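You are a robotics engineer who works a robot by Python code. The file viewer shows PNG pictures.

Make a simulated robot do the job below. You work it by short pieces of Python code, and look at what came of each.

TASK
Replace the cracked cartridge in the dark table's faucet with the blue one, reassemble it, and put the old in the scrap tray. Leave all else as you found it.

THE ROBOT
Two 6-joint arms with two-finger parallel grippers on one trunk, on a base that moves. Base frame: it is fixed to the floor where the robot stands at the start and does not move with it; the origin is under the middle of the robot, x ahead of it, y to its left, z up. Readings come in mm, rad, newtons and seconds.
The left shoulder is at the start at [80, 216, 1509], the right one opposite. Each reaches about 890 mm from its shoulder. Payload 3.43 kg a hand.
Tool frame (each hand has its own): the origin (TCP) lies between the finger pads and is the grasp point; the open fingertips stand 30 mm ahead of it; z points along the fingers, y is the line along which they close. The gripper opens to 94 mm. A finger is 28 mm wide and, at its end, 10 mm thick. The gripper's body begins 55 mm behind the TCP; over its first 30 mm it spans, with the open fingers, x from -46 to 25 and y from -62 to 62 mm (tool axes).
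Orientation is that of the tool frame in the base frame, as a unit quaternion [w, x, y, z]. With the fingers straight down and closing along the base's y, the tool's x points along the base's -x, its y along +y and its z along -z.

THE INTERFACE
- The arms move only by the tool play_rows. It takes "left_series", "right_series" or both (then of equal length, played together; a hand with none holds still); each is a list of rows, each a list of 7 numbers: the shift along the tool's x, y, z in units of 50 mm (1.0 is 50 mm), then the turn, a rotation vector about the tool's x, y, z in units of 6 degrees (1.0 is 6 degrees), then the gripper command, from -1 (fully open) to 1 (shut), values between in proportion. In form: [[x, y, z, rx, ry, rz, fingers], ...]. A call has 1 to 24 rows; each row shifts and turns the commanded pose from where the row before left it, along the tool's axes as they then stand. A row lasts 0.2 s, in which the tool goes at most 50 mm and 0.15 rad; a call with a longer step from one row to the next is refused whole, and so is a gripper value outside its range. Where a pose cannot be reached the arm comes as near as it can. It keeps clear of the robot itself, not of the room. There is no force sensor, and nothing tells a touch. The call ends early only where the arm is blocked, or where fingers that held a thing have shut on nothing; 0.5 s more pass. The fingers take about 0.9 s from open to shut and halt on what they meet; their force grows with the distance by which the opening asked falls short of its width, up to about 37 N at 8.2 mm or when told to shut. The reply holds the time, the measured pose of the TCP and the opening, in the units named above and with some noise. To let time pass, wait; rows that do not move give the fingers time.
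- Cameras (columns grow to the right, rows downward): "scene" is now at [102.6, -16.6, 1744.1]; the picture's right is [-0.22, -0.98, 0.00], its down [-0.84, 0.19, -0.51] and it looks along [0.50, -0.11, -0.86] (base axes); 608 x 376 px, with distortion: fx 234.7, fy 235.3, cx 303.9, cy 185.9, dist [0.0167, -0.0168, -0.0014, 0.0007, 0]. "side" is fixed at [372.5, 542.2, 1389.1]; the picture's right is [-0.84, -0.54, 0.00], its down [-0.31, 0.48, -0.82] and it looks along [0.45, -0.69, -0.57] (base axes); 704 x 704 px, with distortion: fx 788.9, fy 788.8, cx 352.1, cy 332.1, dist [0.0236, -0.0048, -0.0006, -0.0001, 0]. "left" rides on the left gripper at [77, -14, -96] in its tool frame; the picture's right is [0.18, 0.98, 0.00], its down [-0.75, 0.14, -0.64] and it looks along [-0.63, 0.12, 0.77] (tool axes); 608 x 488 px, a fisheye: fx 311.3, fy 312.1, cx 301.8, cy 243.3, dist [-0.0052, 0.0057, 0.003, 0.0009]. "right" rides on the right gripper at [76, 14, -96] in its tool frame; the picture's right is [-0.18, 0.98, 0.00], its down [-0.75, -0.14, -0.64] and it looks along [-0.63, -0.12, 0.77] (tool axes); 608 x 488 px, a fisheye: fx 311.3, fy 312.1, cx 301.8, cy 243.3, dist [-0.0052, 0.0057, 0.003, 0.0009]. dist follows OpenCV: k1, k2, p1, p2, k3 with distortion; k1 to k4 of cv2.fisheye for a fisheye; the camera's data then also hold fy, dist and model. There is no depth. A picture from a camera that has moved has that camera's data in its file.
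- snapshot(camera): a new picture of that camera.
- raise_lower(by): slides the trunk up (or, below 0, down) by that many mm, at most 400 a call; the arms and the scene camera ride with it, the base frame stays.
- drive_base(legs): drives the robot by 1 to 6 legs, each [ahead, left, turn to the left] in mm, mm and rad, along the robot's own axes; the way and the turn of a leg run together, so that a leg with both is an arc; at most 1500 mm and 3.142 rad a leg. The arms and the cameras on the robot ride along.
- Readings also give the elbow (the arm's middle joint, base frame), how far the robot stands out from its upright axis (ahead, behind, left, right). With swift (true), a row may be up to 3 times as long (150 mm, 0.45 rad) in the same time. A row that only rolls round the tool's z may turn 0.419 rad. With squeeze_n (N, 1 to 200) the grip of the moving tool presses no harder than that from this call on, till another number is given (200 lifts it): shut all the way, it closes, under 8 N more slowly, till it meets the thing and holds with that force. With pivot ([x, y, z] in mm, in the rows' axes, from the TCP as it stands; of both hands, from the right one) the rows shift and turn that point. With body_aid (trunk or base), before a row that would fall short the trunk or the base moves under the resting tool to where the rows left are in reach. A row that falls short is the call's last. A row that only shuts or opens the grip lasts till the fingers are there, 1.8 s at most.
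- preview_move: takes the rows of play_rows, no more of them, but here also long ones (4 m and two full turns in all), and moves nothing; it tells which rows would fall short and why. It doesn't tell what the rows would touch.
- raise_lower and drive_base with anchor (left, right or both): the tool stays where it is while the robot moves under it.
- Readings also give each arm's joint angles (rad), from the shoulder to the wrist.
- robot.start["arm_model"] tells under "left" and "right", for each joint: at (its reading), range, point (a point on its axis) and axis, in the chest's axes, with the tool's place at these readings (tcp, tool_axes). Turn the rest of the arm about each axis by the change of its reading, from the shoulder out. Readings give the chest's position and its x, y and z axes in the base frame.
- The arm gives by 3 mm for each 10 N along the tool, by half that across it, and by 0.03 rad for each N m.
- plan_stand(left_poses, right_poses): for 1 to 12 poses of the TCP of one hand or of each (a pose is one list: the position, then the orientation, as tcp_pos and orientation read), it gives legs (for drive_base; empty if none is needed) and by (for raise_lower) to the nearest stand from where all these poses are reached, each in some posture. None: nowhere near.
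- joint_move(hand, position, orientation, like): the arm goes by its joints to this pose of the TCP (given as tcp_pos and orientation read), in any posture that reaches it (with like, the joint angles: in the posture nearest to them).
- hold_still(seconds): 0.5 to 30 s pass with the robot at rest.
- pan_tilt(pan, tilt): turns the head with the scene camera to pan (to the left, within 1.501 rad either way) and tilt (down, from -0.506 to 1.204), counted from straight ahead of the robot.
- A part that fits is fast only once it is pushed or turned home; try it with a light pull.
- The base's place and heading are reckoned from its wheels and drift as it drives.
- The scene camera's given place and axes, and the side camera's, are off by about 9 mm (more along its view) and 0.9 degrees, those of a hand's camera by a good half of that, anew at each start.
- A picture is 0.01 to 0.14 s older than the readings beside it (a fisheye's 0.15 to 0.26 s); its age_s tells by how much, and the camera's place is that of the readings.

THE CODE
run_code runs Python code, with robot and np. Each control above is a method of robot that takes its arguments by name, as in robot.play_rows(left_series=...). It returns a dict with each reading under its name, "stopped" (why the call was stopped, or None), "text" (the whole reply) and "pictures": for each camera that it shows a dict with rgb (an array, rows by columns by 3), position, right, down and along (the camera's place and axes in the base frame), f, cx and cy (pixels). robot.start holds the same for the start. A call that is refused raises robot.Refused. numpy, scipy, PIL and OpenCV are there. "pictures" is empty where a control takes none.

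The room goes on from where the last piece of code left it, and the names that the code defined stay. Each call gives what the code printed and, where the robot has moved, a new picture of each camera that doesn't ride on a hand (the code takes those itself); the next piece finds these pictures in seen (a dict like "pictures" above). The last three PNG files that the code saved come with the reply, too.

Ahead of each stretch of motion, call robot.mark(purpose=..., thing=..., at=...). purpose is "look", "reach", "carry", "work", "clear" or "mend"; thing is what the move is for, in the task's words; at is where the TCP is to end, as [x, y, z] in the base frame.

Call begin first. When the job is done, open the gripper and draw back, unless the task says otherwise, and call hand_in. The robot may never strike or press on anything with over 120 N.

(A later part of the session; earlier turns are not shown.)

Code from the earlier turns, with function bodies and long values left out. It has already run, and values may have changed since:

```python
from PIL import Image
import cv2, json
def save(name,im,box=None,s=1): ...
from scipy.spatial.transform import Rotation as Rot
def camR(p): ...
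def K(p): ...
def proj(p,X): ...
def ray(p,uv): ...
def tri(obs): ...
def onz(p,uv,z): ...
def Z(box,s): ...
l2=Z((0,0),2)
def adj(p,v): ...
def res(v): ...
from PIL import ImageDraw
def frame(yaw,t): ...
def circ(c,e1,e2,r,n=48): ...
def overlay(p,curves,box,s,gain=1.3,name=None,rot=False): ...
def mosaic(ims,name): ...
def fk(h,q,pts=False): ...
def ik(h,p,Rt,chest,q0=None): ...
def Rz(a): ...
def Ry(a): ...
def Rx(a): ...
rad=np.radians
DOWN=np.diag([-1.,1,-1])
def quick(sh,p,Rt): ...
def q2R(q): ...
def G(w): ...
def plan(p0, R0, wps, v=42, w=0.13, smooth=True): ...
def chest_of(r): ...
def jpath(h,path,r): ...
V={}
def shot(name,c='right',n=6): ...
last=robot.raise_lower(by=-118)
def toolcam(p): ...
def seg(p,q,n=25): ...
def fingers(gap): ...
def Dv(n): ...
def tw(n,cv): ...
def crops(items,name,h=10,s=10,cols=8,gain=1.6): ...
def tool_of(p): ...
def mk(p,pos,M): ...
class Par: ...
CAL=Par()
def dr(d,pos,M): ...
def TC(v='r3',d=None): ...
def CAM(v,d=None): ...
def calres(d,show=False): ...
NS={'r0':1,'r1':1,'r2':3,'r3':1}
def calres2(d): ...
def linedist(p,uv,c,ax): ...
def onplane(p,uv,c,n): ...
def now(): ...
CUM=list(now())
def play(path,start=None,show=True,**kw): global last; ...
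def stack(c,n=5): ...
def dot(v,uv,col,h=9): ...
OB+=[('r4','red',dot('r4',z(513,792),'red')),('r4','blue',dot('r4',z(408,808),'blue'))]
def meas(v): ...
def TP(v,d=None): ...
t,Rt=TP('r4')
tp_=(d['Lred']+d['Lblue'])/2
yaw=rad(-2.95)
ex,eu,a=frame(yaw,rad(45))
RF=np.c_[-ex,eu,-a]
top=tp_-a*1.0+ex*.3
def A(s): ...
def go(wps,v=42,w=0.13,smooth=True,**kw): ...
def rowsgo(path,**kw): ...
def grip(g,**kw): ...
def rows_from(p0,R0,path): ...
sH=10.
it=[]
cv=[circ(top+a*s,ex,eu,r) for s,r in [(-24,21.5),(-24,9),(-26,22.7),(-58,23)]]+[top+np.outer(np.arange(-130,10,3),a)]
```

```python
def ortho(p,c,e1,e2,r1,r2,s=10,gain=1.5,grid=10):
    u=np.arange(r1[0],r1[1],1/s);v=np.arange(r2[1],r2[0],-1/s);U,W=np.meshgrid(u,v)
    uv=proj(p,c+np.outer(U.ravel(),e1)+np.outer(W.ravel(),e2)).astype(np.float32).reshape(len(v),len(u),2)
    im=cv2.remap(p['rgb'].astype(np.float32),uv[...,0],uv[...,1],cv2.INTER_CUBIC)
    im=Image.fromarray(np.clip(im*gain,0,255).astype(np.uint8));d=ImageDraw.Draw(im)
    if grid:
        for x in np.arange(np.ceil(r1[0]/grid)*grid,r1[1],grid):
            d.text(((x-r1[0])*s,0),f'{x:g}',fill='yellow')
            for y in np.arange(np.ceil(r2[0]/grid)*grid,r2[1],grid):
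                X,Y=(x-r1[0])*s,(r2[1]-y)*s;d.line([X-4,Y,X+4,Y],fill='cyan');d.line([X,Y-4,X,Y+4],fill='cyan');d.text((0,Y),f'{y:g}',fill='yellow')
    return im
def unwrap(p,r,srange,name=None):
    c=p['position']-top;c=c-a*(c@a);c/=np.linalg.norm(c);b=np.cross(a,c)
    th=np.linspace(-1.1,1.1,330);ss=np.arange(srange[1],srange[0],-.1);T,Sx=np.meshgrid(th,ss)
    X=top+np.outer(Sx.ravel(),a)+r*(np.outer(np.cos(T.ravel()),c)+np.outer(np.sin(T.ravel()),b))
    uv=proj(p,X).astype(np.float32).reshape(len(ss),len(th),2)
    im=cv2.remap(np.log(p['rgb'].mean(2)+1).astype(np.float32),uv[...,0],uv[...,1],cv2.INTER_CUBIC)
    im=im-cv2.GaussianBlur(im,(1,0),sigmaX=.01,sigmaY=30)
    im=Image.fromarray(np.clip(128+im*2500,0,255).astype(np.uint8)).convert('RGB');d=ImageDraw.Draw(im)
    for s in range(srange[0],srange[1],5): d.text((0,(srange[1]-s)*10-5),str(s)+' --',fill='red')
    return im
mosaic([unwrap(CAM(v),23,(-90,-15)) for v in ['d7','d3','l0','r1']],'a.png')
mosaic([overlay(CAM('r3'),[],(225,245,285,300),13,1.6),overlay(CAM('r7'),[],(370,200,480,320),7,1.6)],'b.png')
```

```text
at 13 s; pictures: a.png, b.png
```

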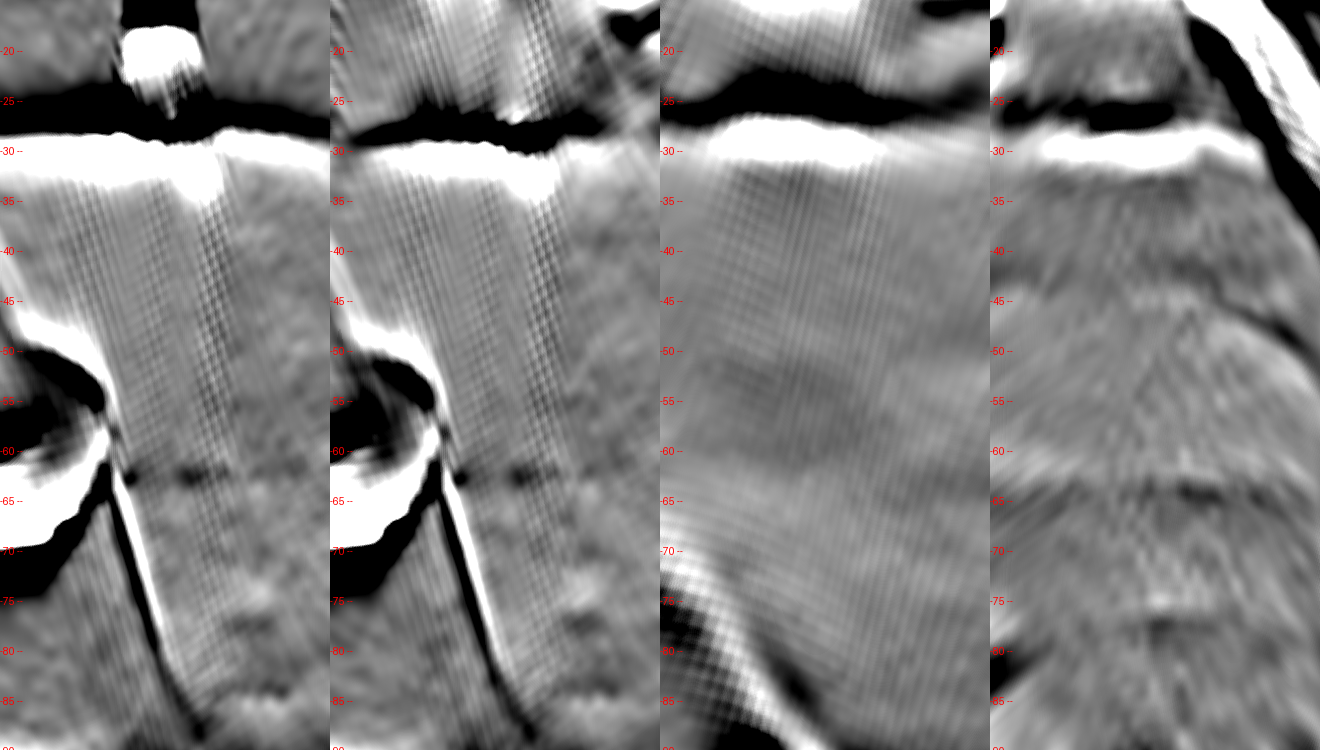

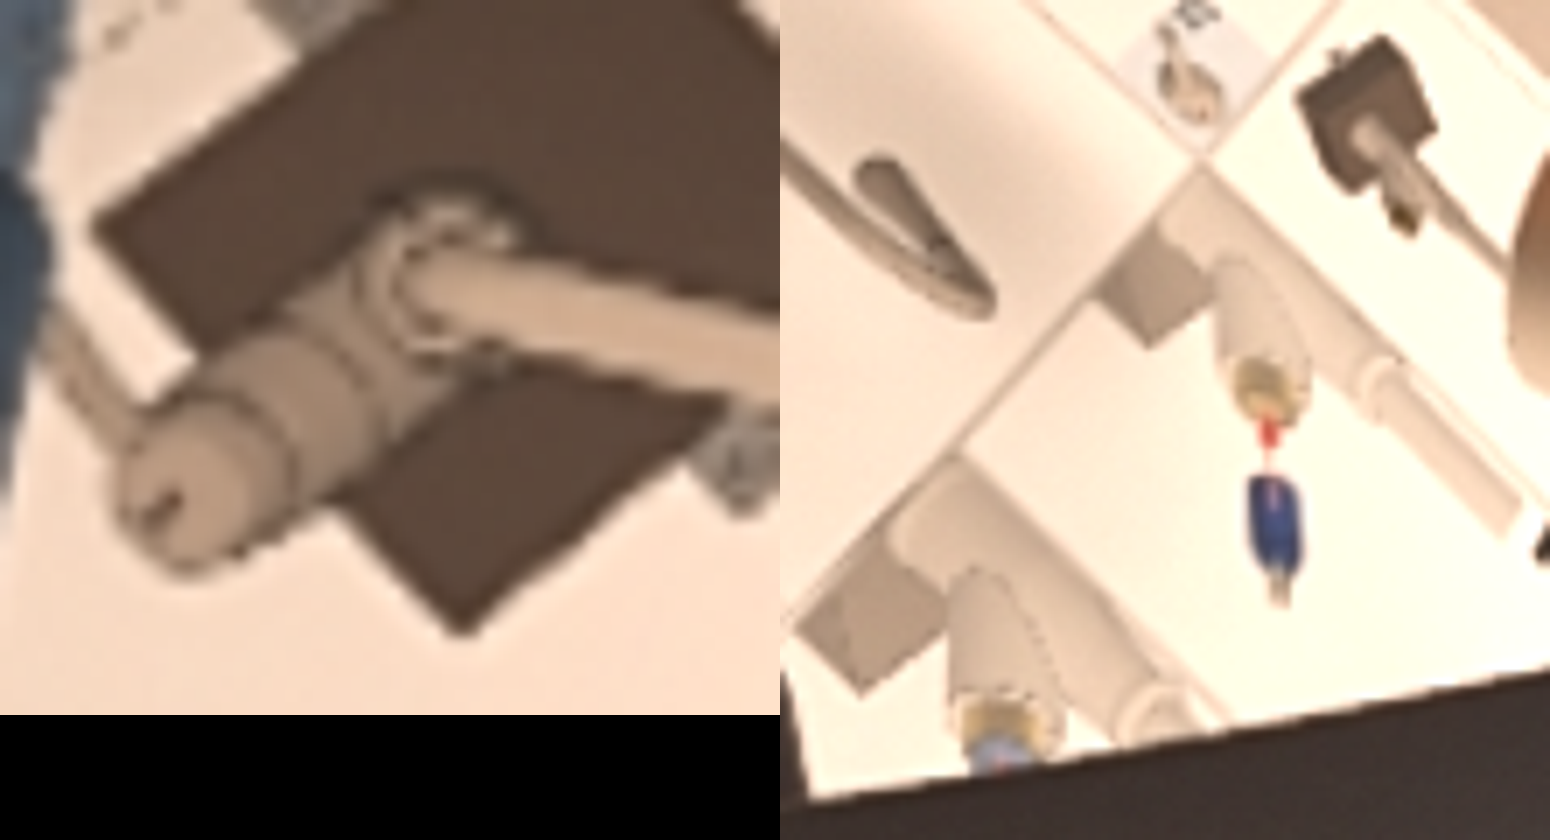

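```python
robot.mark(purpose='reach',thing='faucet sleeve',at=A(-28).tolist())
rowsgo([(A(s),RF,G(56)) for s in (43,39,34,28,22)])
shot('r8')
assert last['right_finger_gap']>54
rowsgo([(A(s),RF,G(56)) for s in (14,0,-14,-24,-28)])
shot('r9');shot('d9','side')
cv=[circ(top+a*s,ex,eu,r) for s,r in [(-27,9.5),(-29,22.7),(-62.5,23)]]+[top+np.outer(np.arange(-130,10,3),a)]
mosaic([overlay(CAM('r8'),cv,(200,60,410,300),3.7,1.5),overlay(CAM('r9'),cv,(200,80,410,320),3.7,1.5)],'a.png');overlay(CAM('d9'),cv,(390,190,520,335),7,1.5,'b.png')
mosaic([ortho(CAM(v),A(-27),eu,-ex,(-30,30),(-30,30),s=12) for v in('r8','r9')],'c.png')
```

```text
t=14.1 n=5 pos [ 755.5 -304.7  927.6] err(tool) [ 0.1 -0.1 -1.2] deg [-0.2  -0.1   0.09] | vs cum [ 0.1 -0.1 -1.2] [-0.2  -0.1   0.09] gap 56.1 q [0.328, 0.159, 0.0, 1.632, 0.805, -1.756, 0.131] chest [209.6, -219.3, 1391.5]
t=15.5 n=5 pos [ 757.2 -266.5  892.5] err(tool) [0.4 2.  0.7] deg [-0.14  0.05  0.07] | vs cum [0.4 2.  0.7] [-0.14  0.05  0.07] gap 56.1 q [0.237, 0.155, 0.0, 1.524, 0.787, -1.613, 0.112] chest [209.6, -219.3, 1391.5]
at 16 s; pictures: scene, side, a.png, b.png, c.png
```

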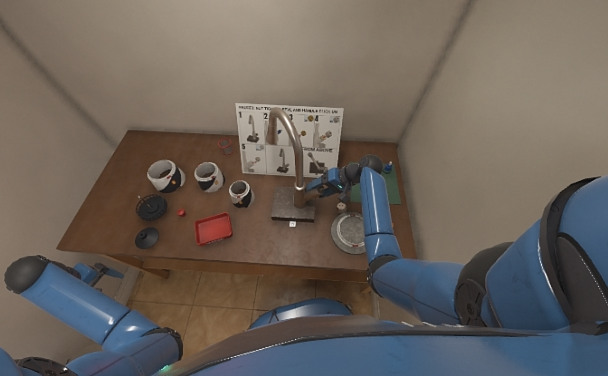

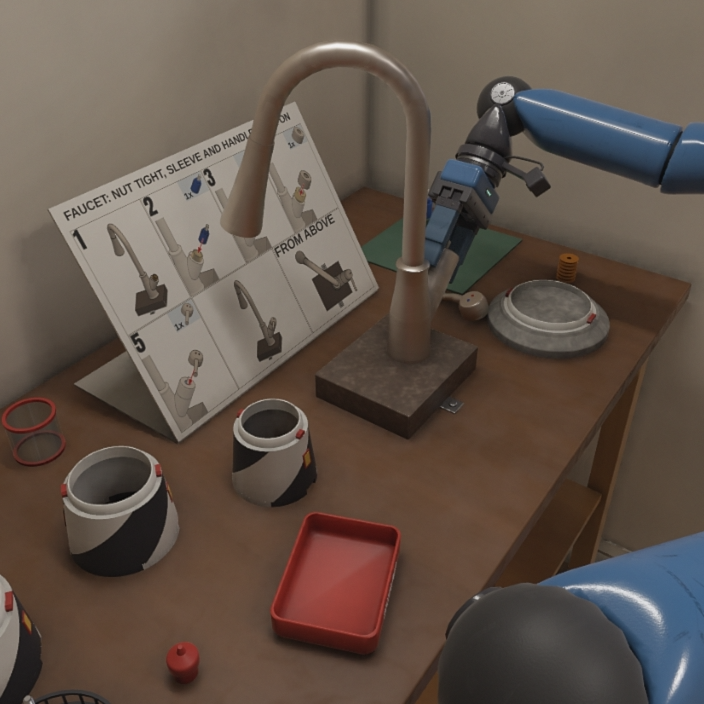

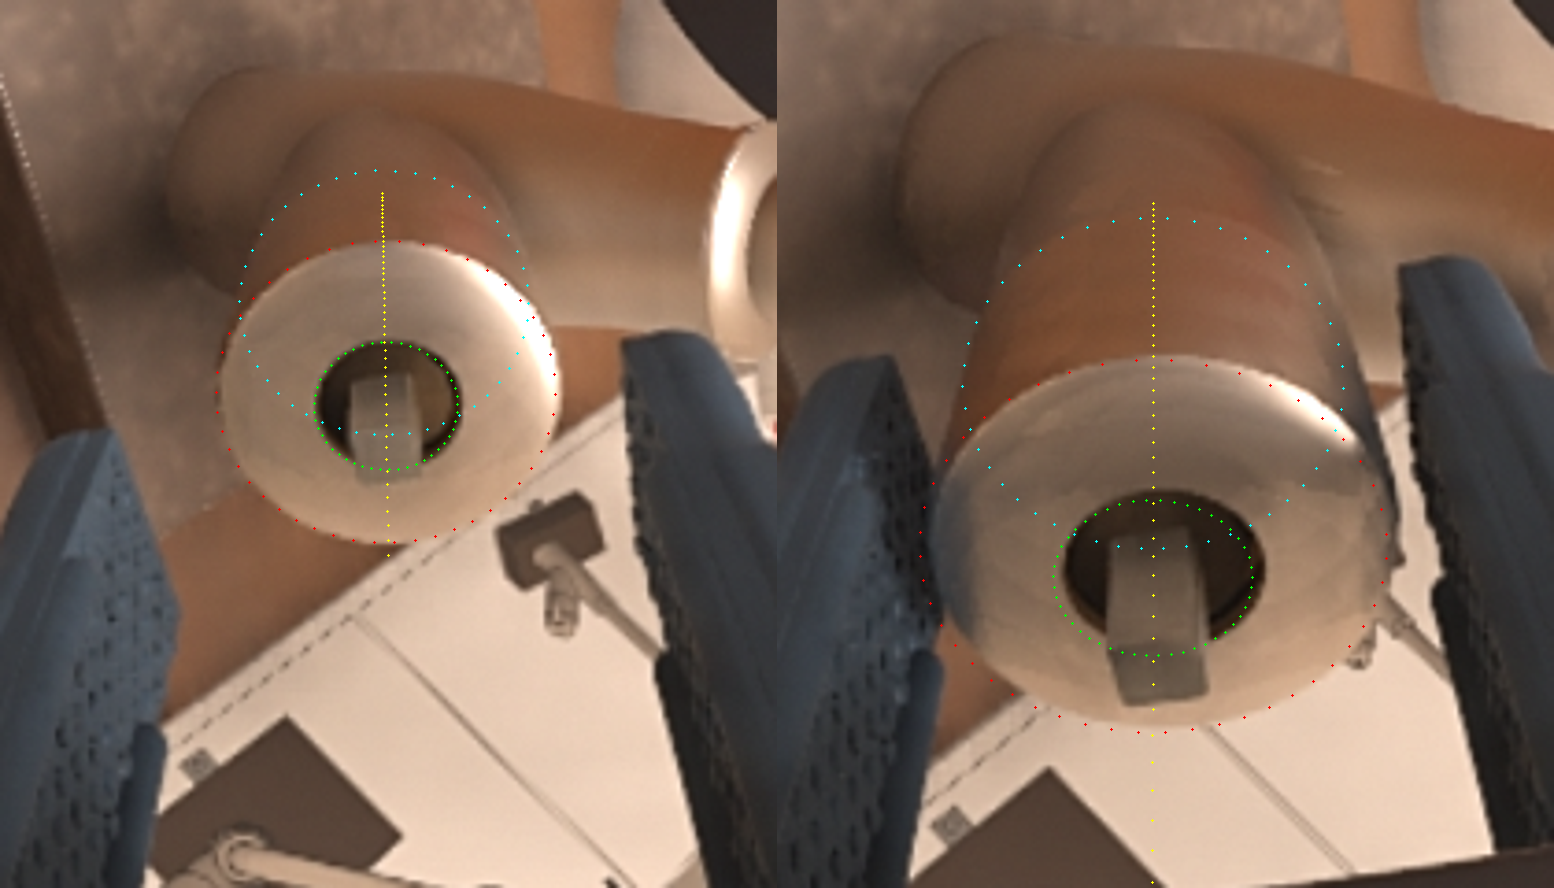

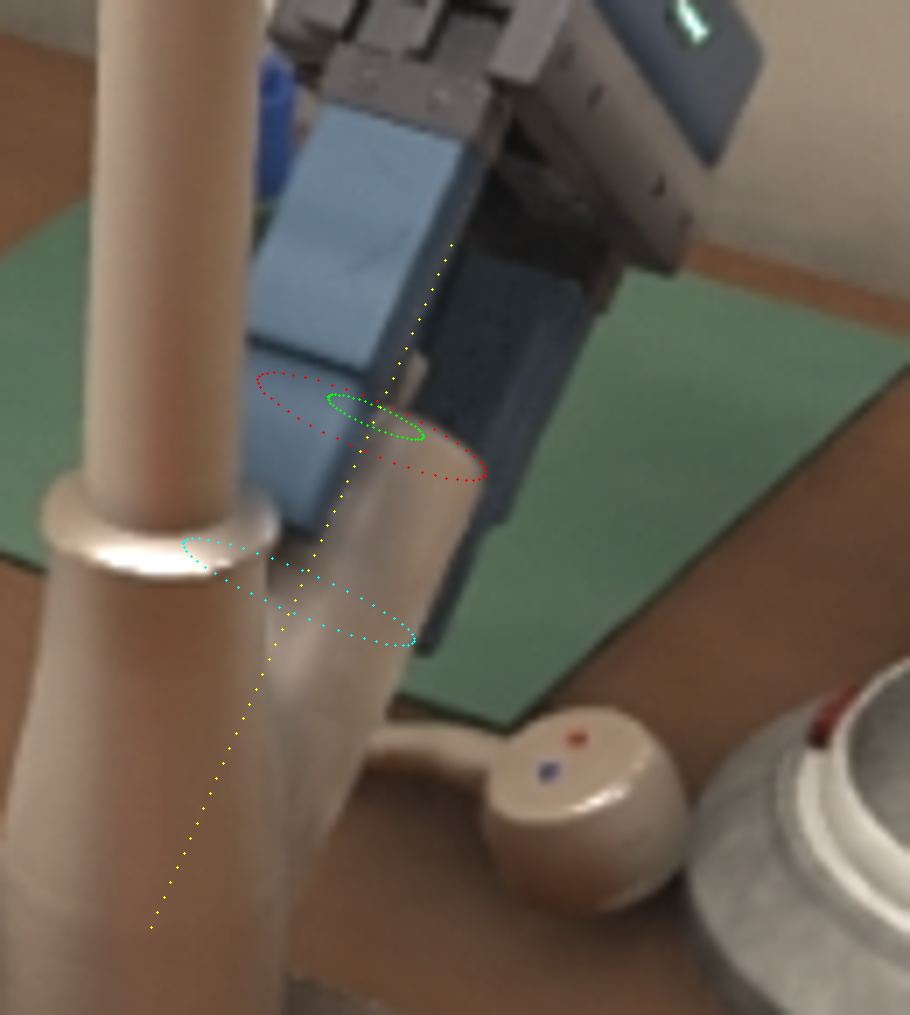

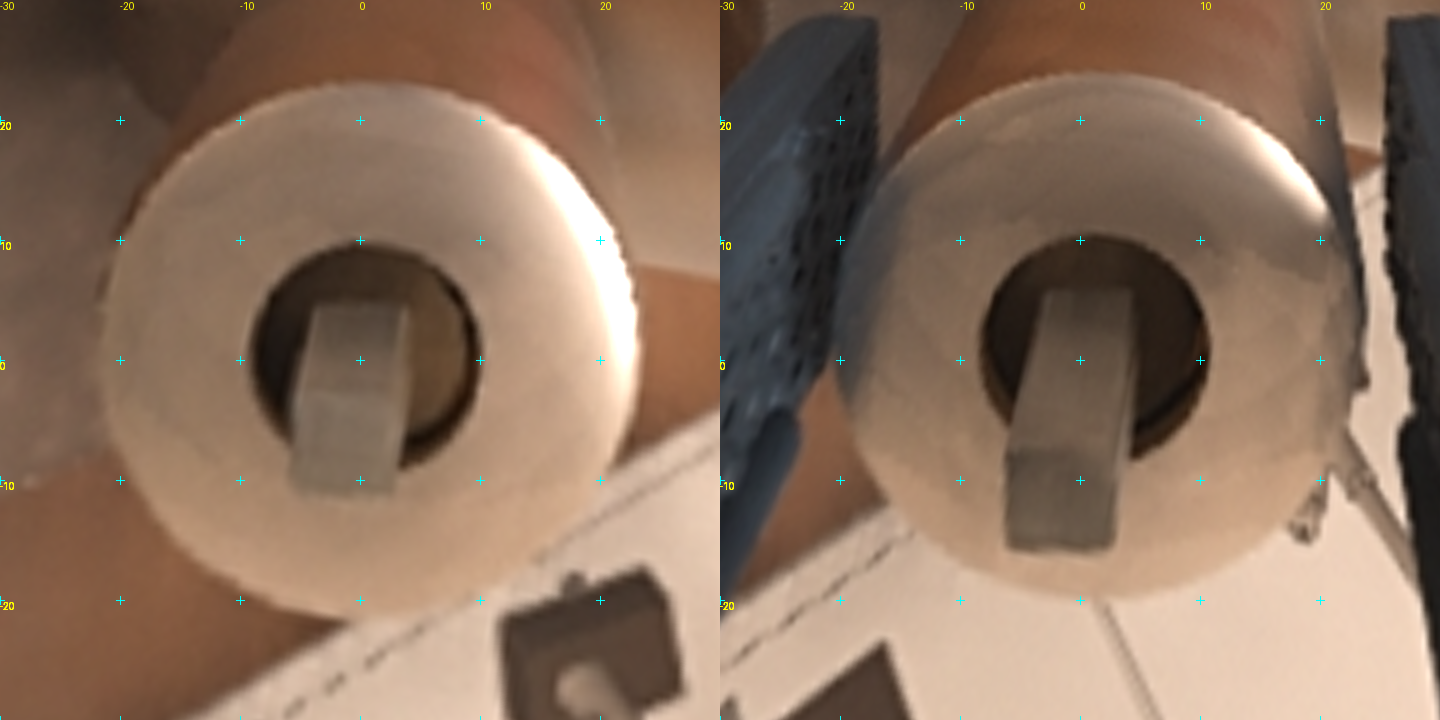

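```python
off=RF.T@(TP('r9')[0]-A(-28));print(off)
dy=1.2-off[1]; print('dy',dy); assert abs(dy)<1.5
CUM[0]=CUM[0]-eu*dy
rowsgo([(A(-28.5),RF,G(50)),(A(-28.5),RF,1)])
shot('r10')
robot.mark(purpose='work',thing='faucet sleeve',at=A(35).tolist())
rowsgo([(A(-28.5+s),RF,1) for s in (1,2.5,4,5.5,7,8.5,10)])
shot('r11');shot('d11','side')
cv=[circ(np.array([0,0,z]),np.eye(3)[0],np.eye(3)[1],r) for z,r in [(-1.5,9.5),(.5,22.7),(34,23)]]
mosaic([overlay(TC(v),cv,(200,80,410,320),3.7,1.5) for v in('r10','r11')],'a.png');overlay(CAM('d11'),[],(390,190,520,335),7,1.5,'b.png')
```

```text
[0.095 0.953 1.146]
dy 0.24667042989175436
t=17.0 n=2 pos [ 755.4 -268.3  891.9] err(tool) [ 2.   0.3 -0.7] deg [-0.11 -0.04  0.08] | vs cum [ 2.   0.3 -0.7] [-0.11 -0.04  0.08] gap 45.7 q [0.237, 0.154, 0.0, 1.527, 0.785, -1.614, 0.113] chest [209.4, -219.3, 1391.5]
t=18.9 n=7 pos [ 756.2 -275.   899.1] err(tool) [ 0.9  0.7 -0.6] deg [-0.13 -0.02  0.06] | vs cum [ 0.9  0.7 -0.6] [-0.13 -0.02  0.06] gap 45.7 q [0.257, 0.154, 0.0, 1.553, 0.787, -1.646, 0.119] chest [209.7, -219.2, 1391.5]
at 19 s; pictures: scene, side, a.png, b.png
```

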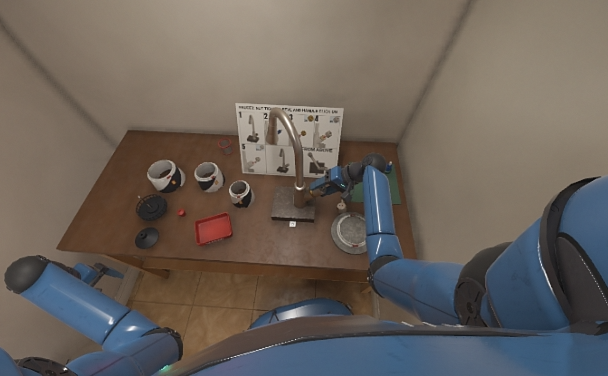

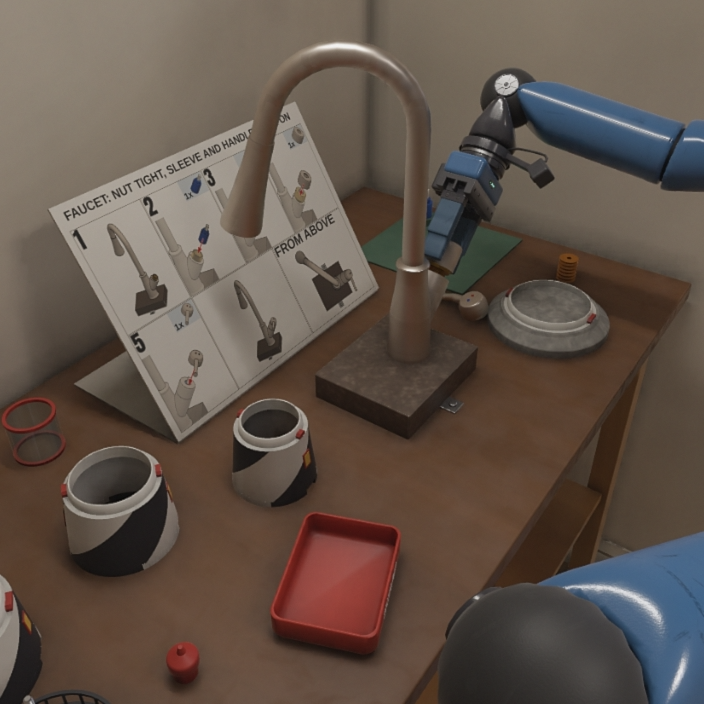

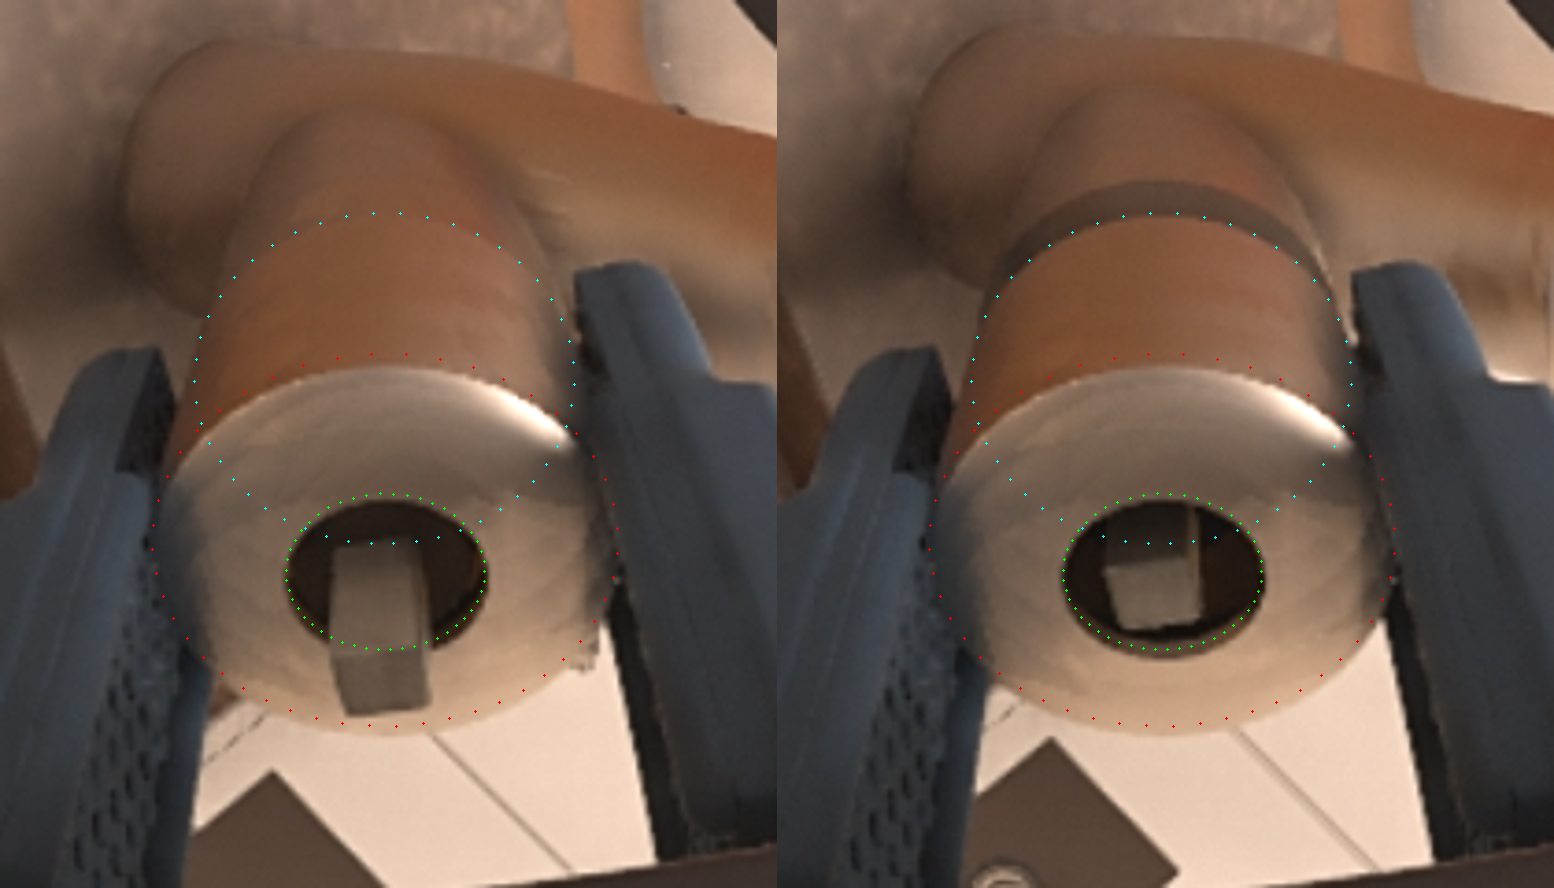

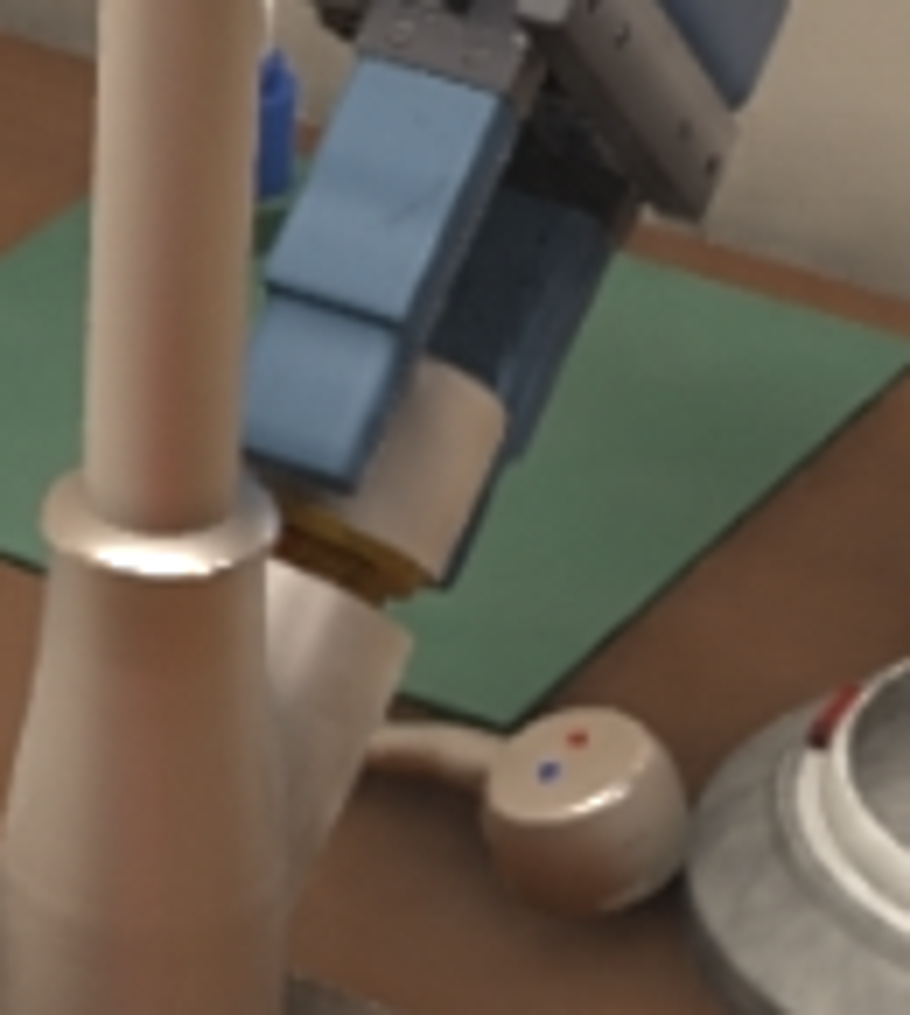

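```python
ZM=742.6
RD=Rz(yaw)@DOWN
SLV=np.array([815,-548,ZM+34.])
up=np.array([0,0,1.])
def chk(path):
    J=jpath('right',path,last); print('n',len(path),'wrist',J[:,4].min().round(2),'roll',J[:,5].min().round(2),J[:,5].max().round(2),'elbow q',J[:,2].min().round(2),'err',J[:,6].max().round(1),'elbow z',J[:,9].min().round())
    return J[:,6].max()<.5
def pl_(wps,**k): return plan(CUM[0].copy(),CUM[1].copy(),wps,**k)
path=pl_([(A(32),RF,1,14),(SLV+up*45,RD,1,38),(SLV+up*8,RD,1,20)])
assert chk(path)
robot.mark(purpose='carry',thing='faucet sleeve',at=SLV.tolist())
rowsgo(path)
shot('r12');shot('d12','side')
save('a.png',V['r12']['rgb'],None,2)
t,Rt=TP('r12');print(t)
cv=[circ(t+Rt[:,2]*34,Rt[:,0],Rt[:,1],23),circ(np.r_[t[:2],ZM],Rt[:,0],Rt[:,1],23)]
overlay(CAM('d12'),cv,(400,170,540,320),7,1.6,'b.png')
```

```text
n 14 wrist -1.81 roll -0.23 0.12 elbow q 0.94 err 0.0 elbow z 1039.0
t=22.1 n=14 pos [ 814.9 -547.   781.9] err(tool) [0.1 1.  2.7] deg [-0.15  0.2  -0.16] | vs cum [0.1 1.  2.7] [-0.15  0.2  -0.16] gap 45.7 q [0.515, 0.449, 0.0, 0.946, 0.002, -1.396, -0.232] chest [209.7, -219.4, 1391.5]
[ 814.407 -547.868  782.497]
at 22 s; pictures: scene, side, a.png, b.png
```

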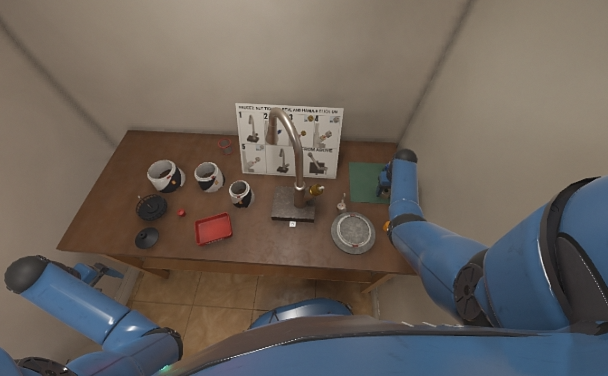

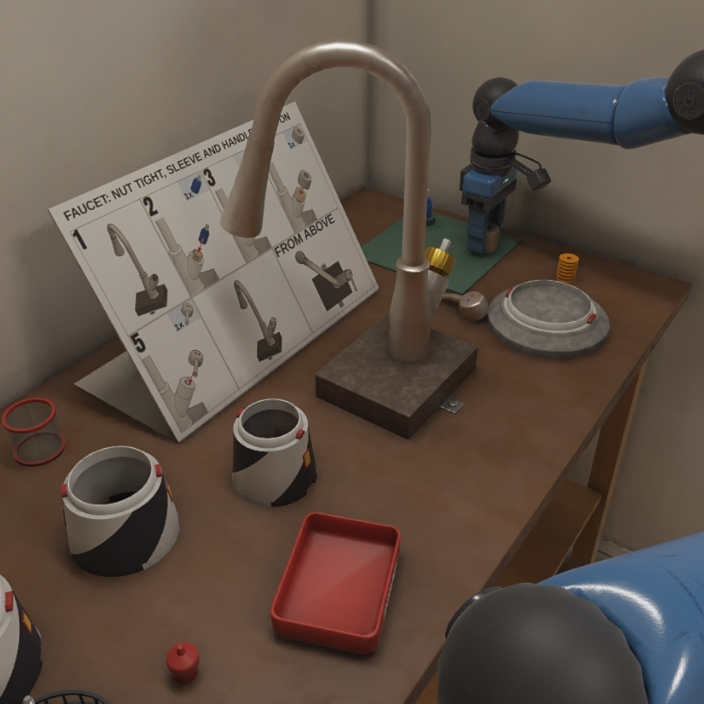

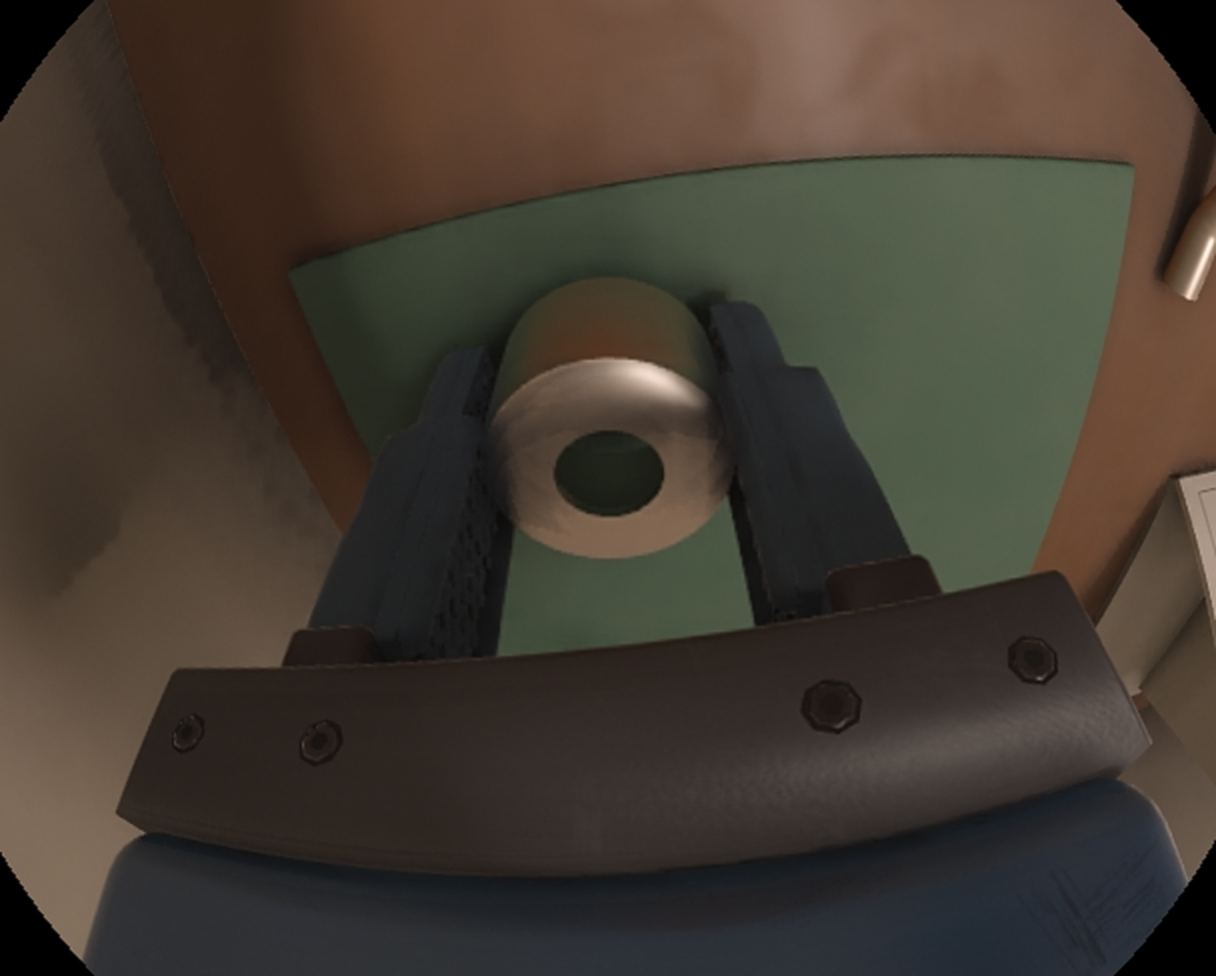

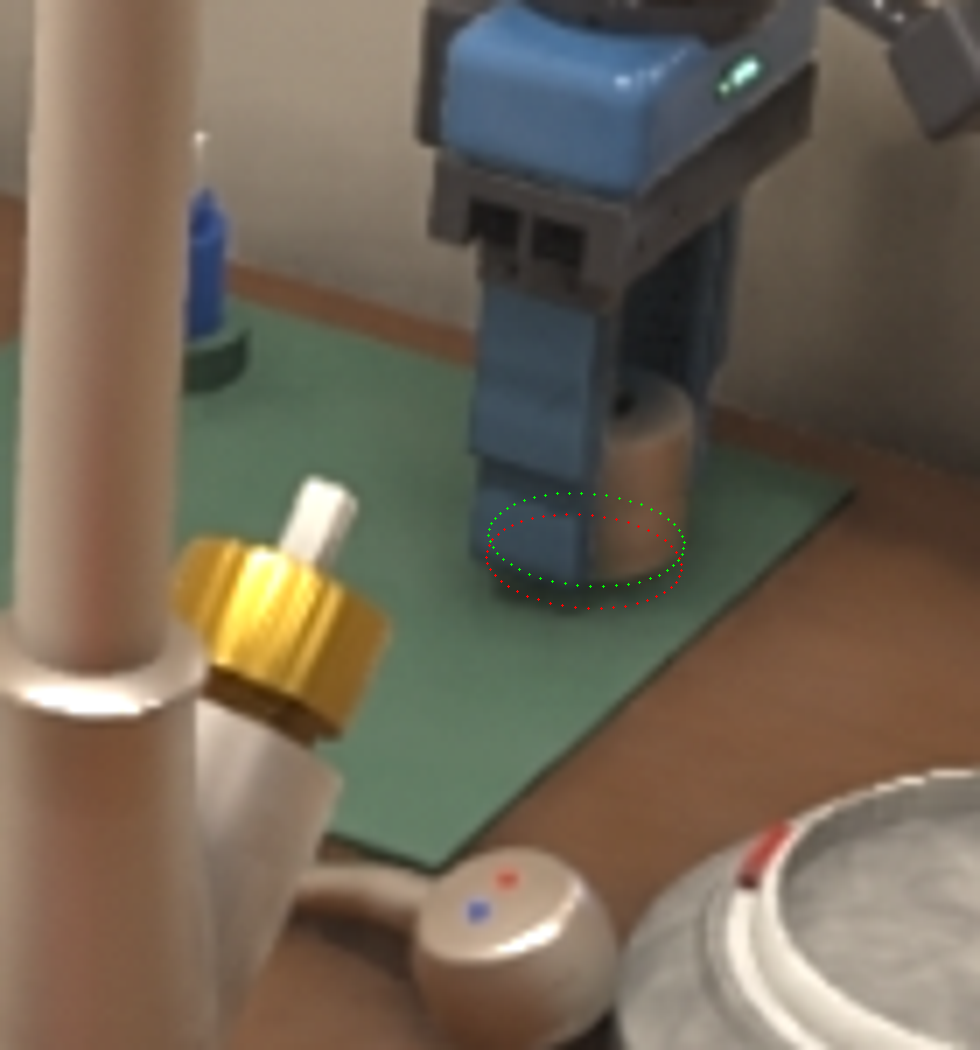

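```python
it=[('r12','matNR',np.array(l2(289,272))),('r12','matNL',np.array(l2(1135,165)))]
crops(it,'a.png',h=9,gain=2)
OB+=it;NS['r12']=1.3;CAL.d['nr12']=np.zeros(6)
import copy
CALold=copy.deepcopy(CAL.d)
print(CAL.fit(calres2,loss='soft_l1'))
for k in ['cr','zt','fe','fz','Lred','Lblue','nr4','nr12','LmatNL','LmatNR']: print(k,np.round(CAL.d[k],4),np.round(CAL.sd[k],4))
print(TP('r12')[0],'gap to mat',TP('r12')[0][2]-34-CAL.d['LmatNL'][2])
def profile(v,c,ax,r1,r2,s=10,gain=1.6,cam=None):
    p=cam or CAM(v);b=np.cross(ax,p['position']-c);b/=np.linalg.norm(b);return ortho(p,c,b,ax,r1,r2,s,gain)
shot('s12','scene')
mosaic([profile('d12',top,a,(-35,35),(-80,-5),12),profile('s12',top,a,(-35,35),(-80,-5),8)],'b.png')
```

```text
53.64699147132123
cr [-8.994 -1.329  8.605  0.002 -0.001  0.003] [0.504 0.28  0.797 0.001 0.003 0.002]
zt 739.5125 1.2215
fe 1.0672 0.2398
fz 29.8108 0.5352
Lred [ 755.861 -285.036  915.35 ] [0.973 0.96  1.151]
Lblue [ 755.326 -292.309  908.437] [0.992 0.936 1.234]
nr4 [-0.374  0.446 -0.25  -0.002 -0.    -0.001] [0.692 0.666 0.537 0.002 0.002 0.002]
nr12 [ 1.401 -0.445  0.578  0.    -0.    -0.002] [1.041 0.805 0.86  0.003 0.003 0.003]
LmatNL [ 783.799 -405.787  742.573] [0.941 0.768 1.191]
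LmatNR [ 773.111 -613.744  742.596] [1.189 1.106 1.219]
[ 815.808 -548.312  783.076] gap to mat 6.502582972251162
at 22 s; pictures: a.png, b.png
```

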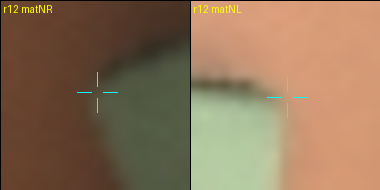

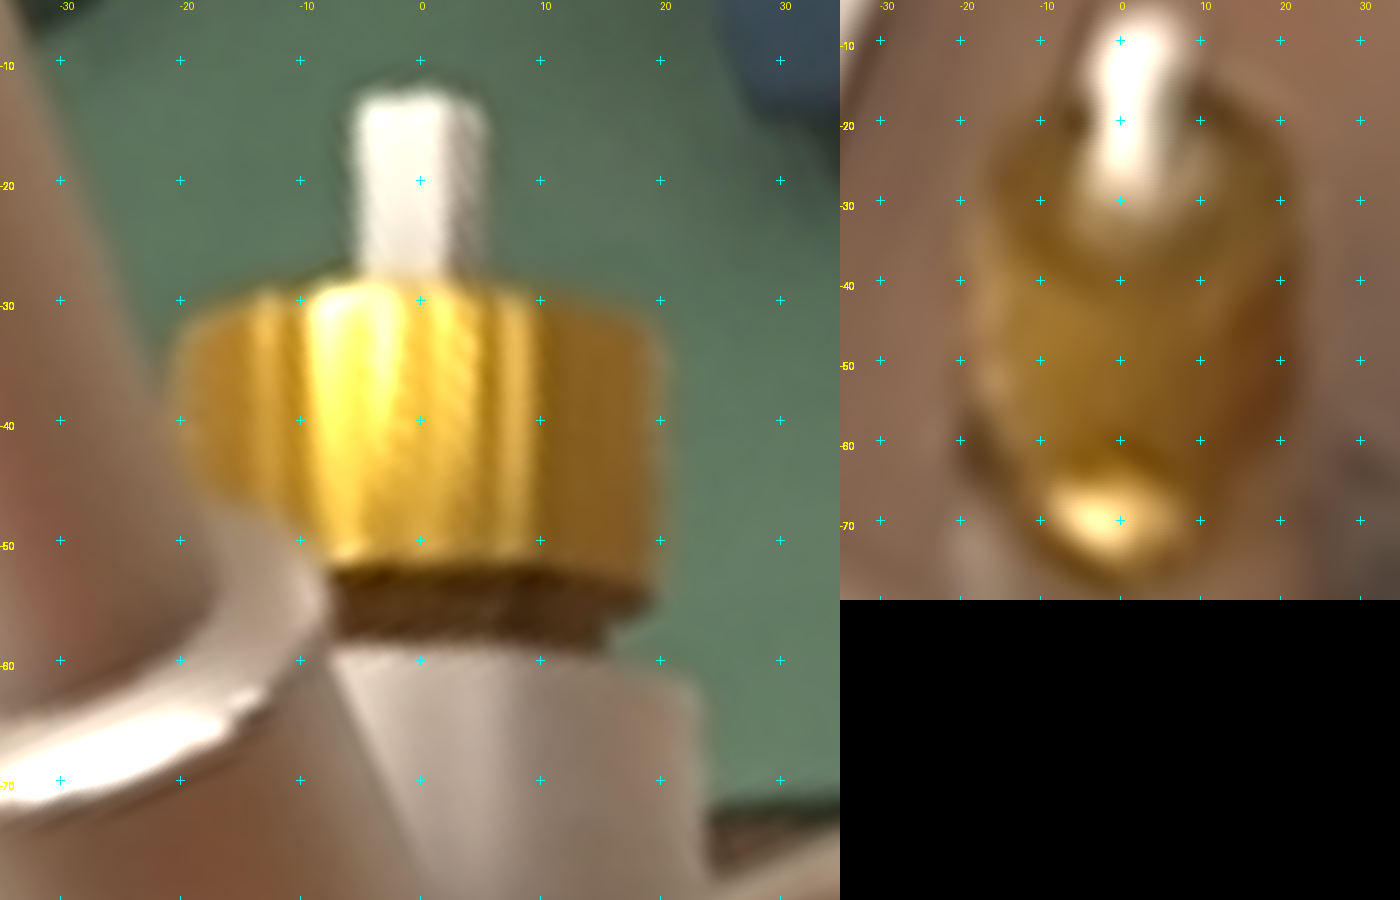

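```python
CAL.d=dict(CALold)
rowsgo([(SLV+up*s,RD,1) for s in (4.5,2,1)]+[(SLV+up*1,RD,G(56))])
SLVcmd=(SLV+up*1); shot('r13'); SLVm=meas('r13'); print(SLVm[0])
def RR(phi): return RF@Rz(phi)
robot.mark(purpose='clear',thing='faucet sleeve',at=(SLV+up*50).tolist())
path=pl_([(SLV+up*48,RD,G(56),22),(A(34),RR(2.65),G(52),40)],w=.143)
assert chk(path) and last['right_finger_gap']>54
robot.mark(purpose='reach',thing='faucet nut',at=A(-23).tolist())
rowsgo(path)
shot('r14');shot('d14','side')
cv=[circ(np.array([0,0,z]),np.eye(3)[0],np.eye(3)[1],r) for z,r in [(-1.5,9.5),(.5,22.7),(34,23)]]
mosaic([overlay(TC(v),cv,(200,80,410,320),3.7,1.8) for v in('r12','r13')],'a.png')
cv=[circ(top+a*s,ex,eu,r) for s,r in [(-14,5),(-32,20),(-56,20.5),(-62.5,23)]]+[top+np.outer(np.arange(-130,10,3),a)]
overlay(CAM('r14'),cv,(220,70,390,240),7,1.6,'b.png')
save('c.png',V['r14']['rgb'],None,2)
```

```text
t=23.4 n=4 pos [ 815.  -546.2  778.2] err(tool) [ 0.1  1.8 -0.6] deg [ 0.27  0.07 -0.19] | vs cum [ 0.1  1.8 -0.6] [ 0.27  0.07 -0.19] gap 55.9 q [0.51, 0.454, 0.0, 0.922, -0.007, -1.374, -0.225] chest [209.6, -219.4, 1391.5]
[ 814.709 -547.     778.038]
n 23 wrist -1.99 roll -0.23 2.78 elbow q 0.95 err 0.0 elbow z 1040.0
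t=28.5 n=23 pos [ 757.1 -314.6  935.7] err(tool) [ 1.1  2.1 -1.9] deg [-0.02  0.03  0.  ] | vs cum [ 1.1  2.1 -1.9] [-0.02  0.03  0.  ] gap 51.5 q [0.347, 0.169, 0.0, 1.649, 0.808, -1.789, 2.786] chest [209.7, -219.4, 1391.5]
at 28 s; pictures: scene, side, a.png, b.png, c.png
```

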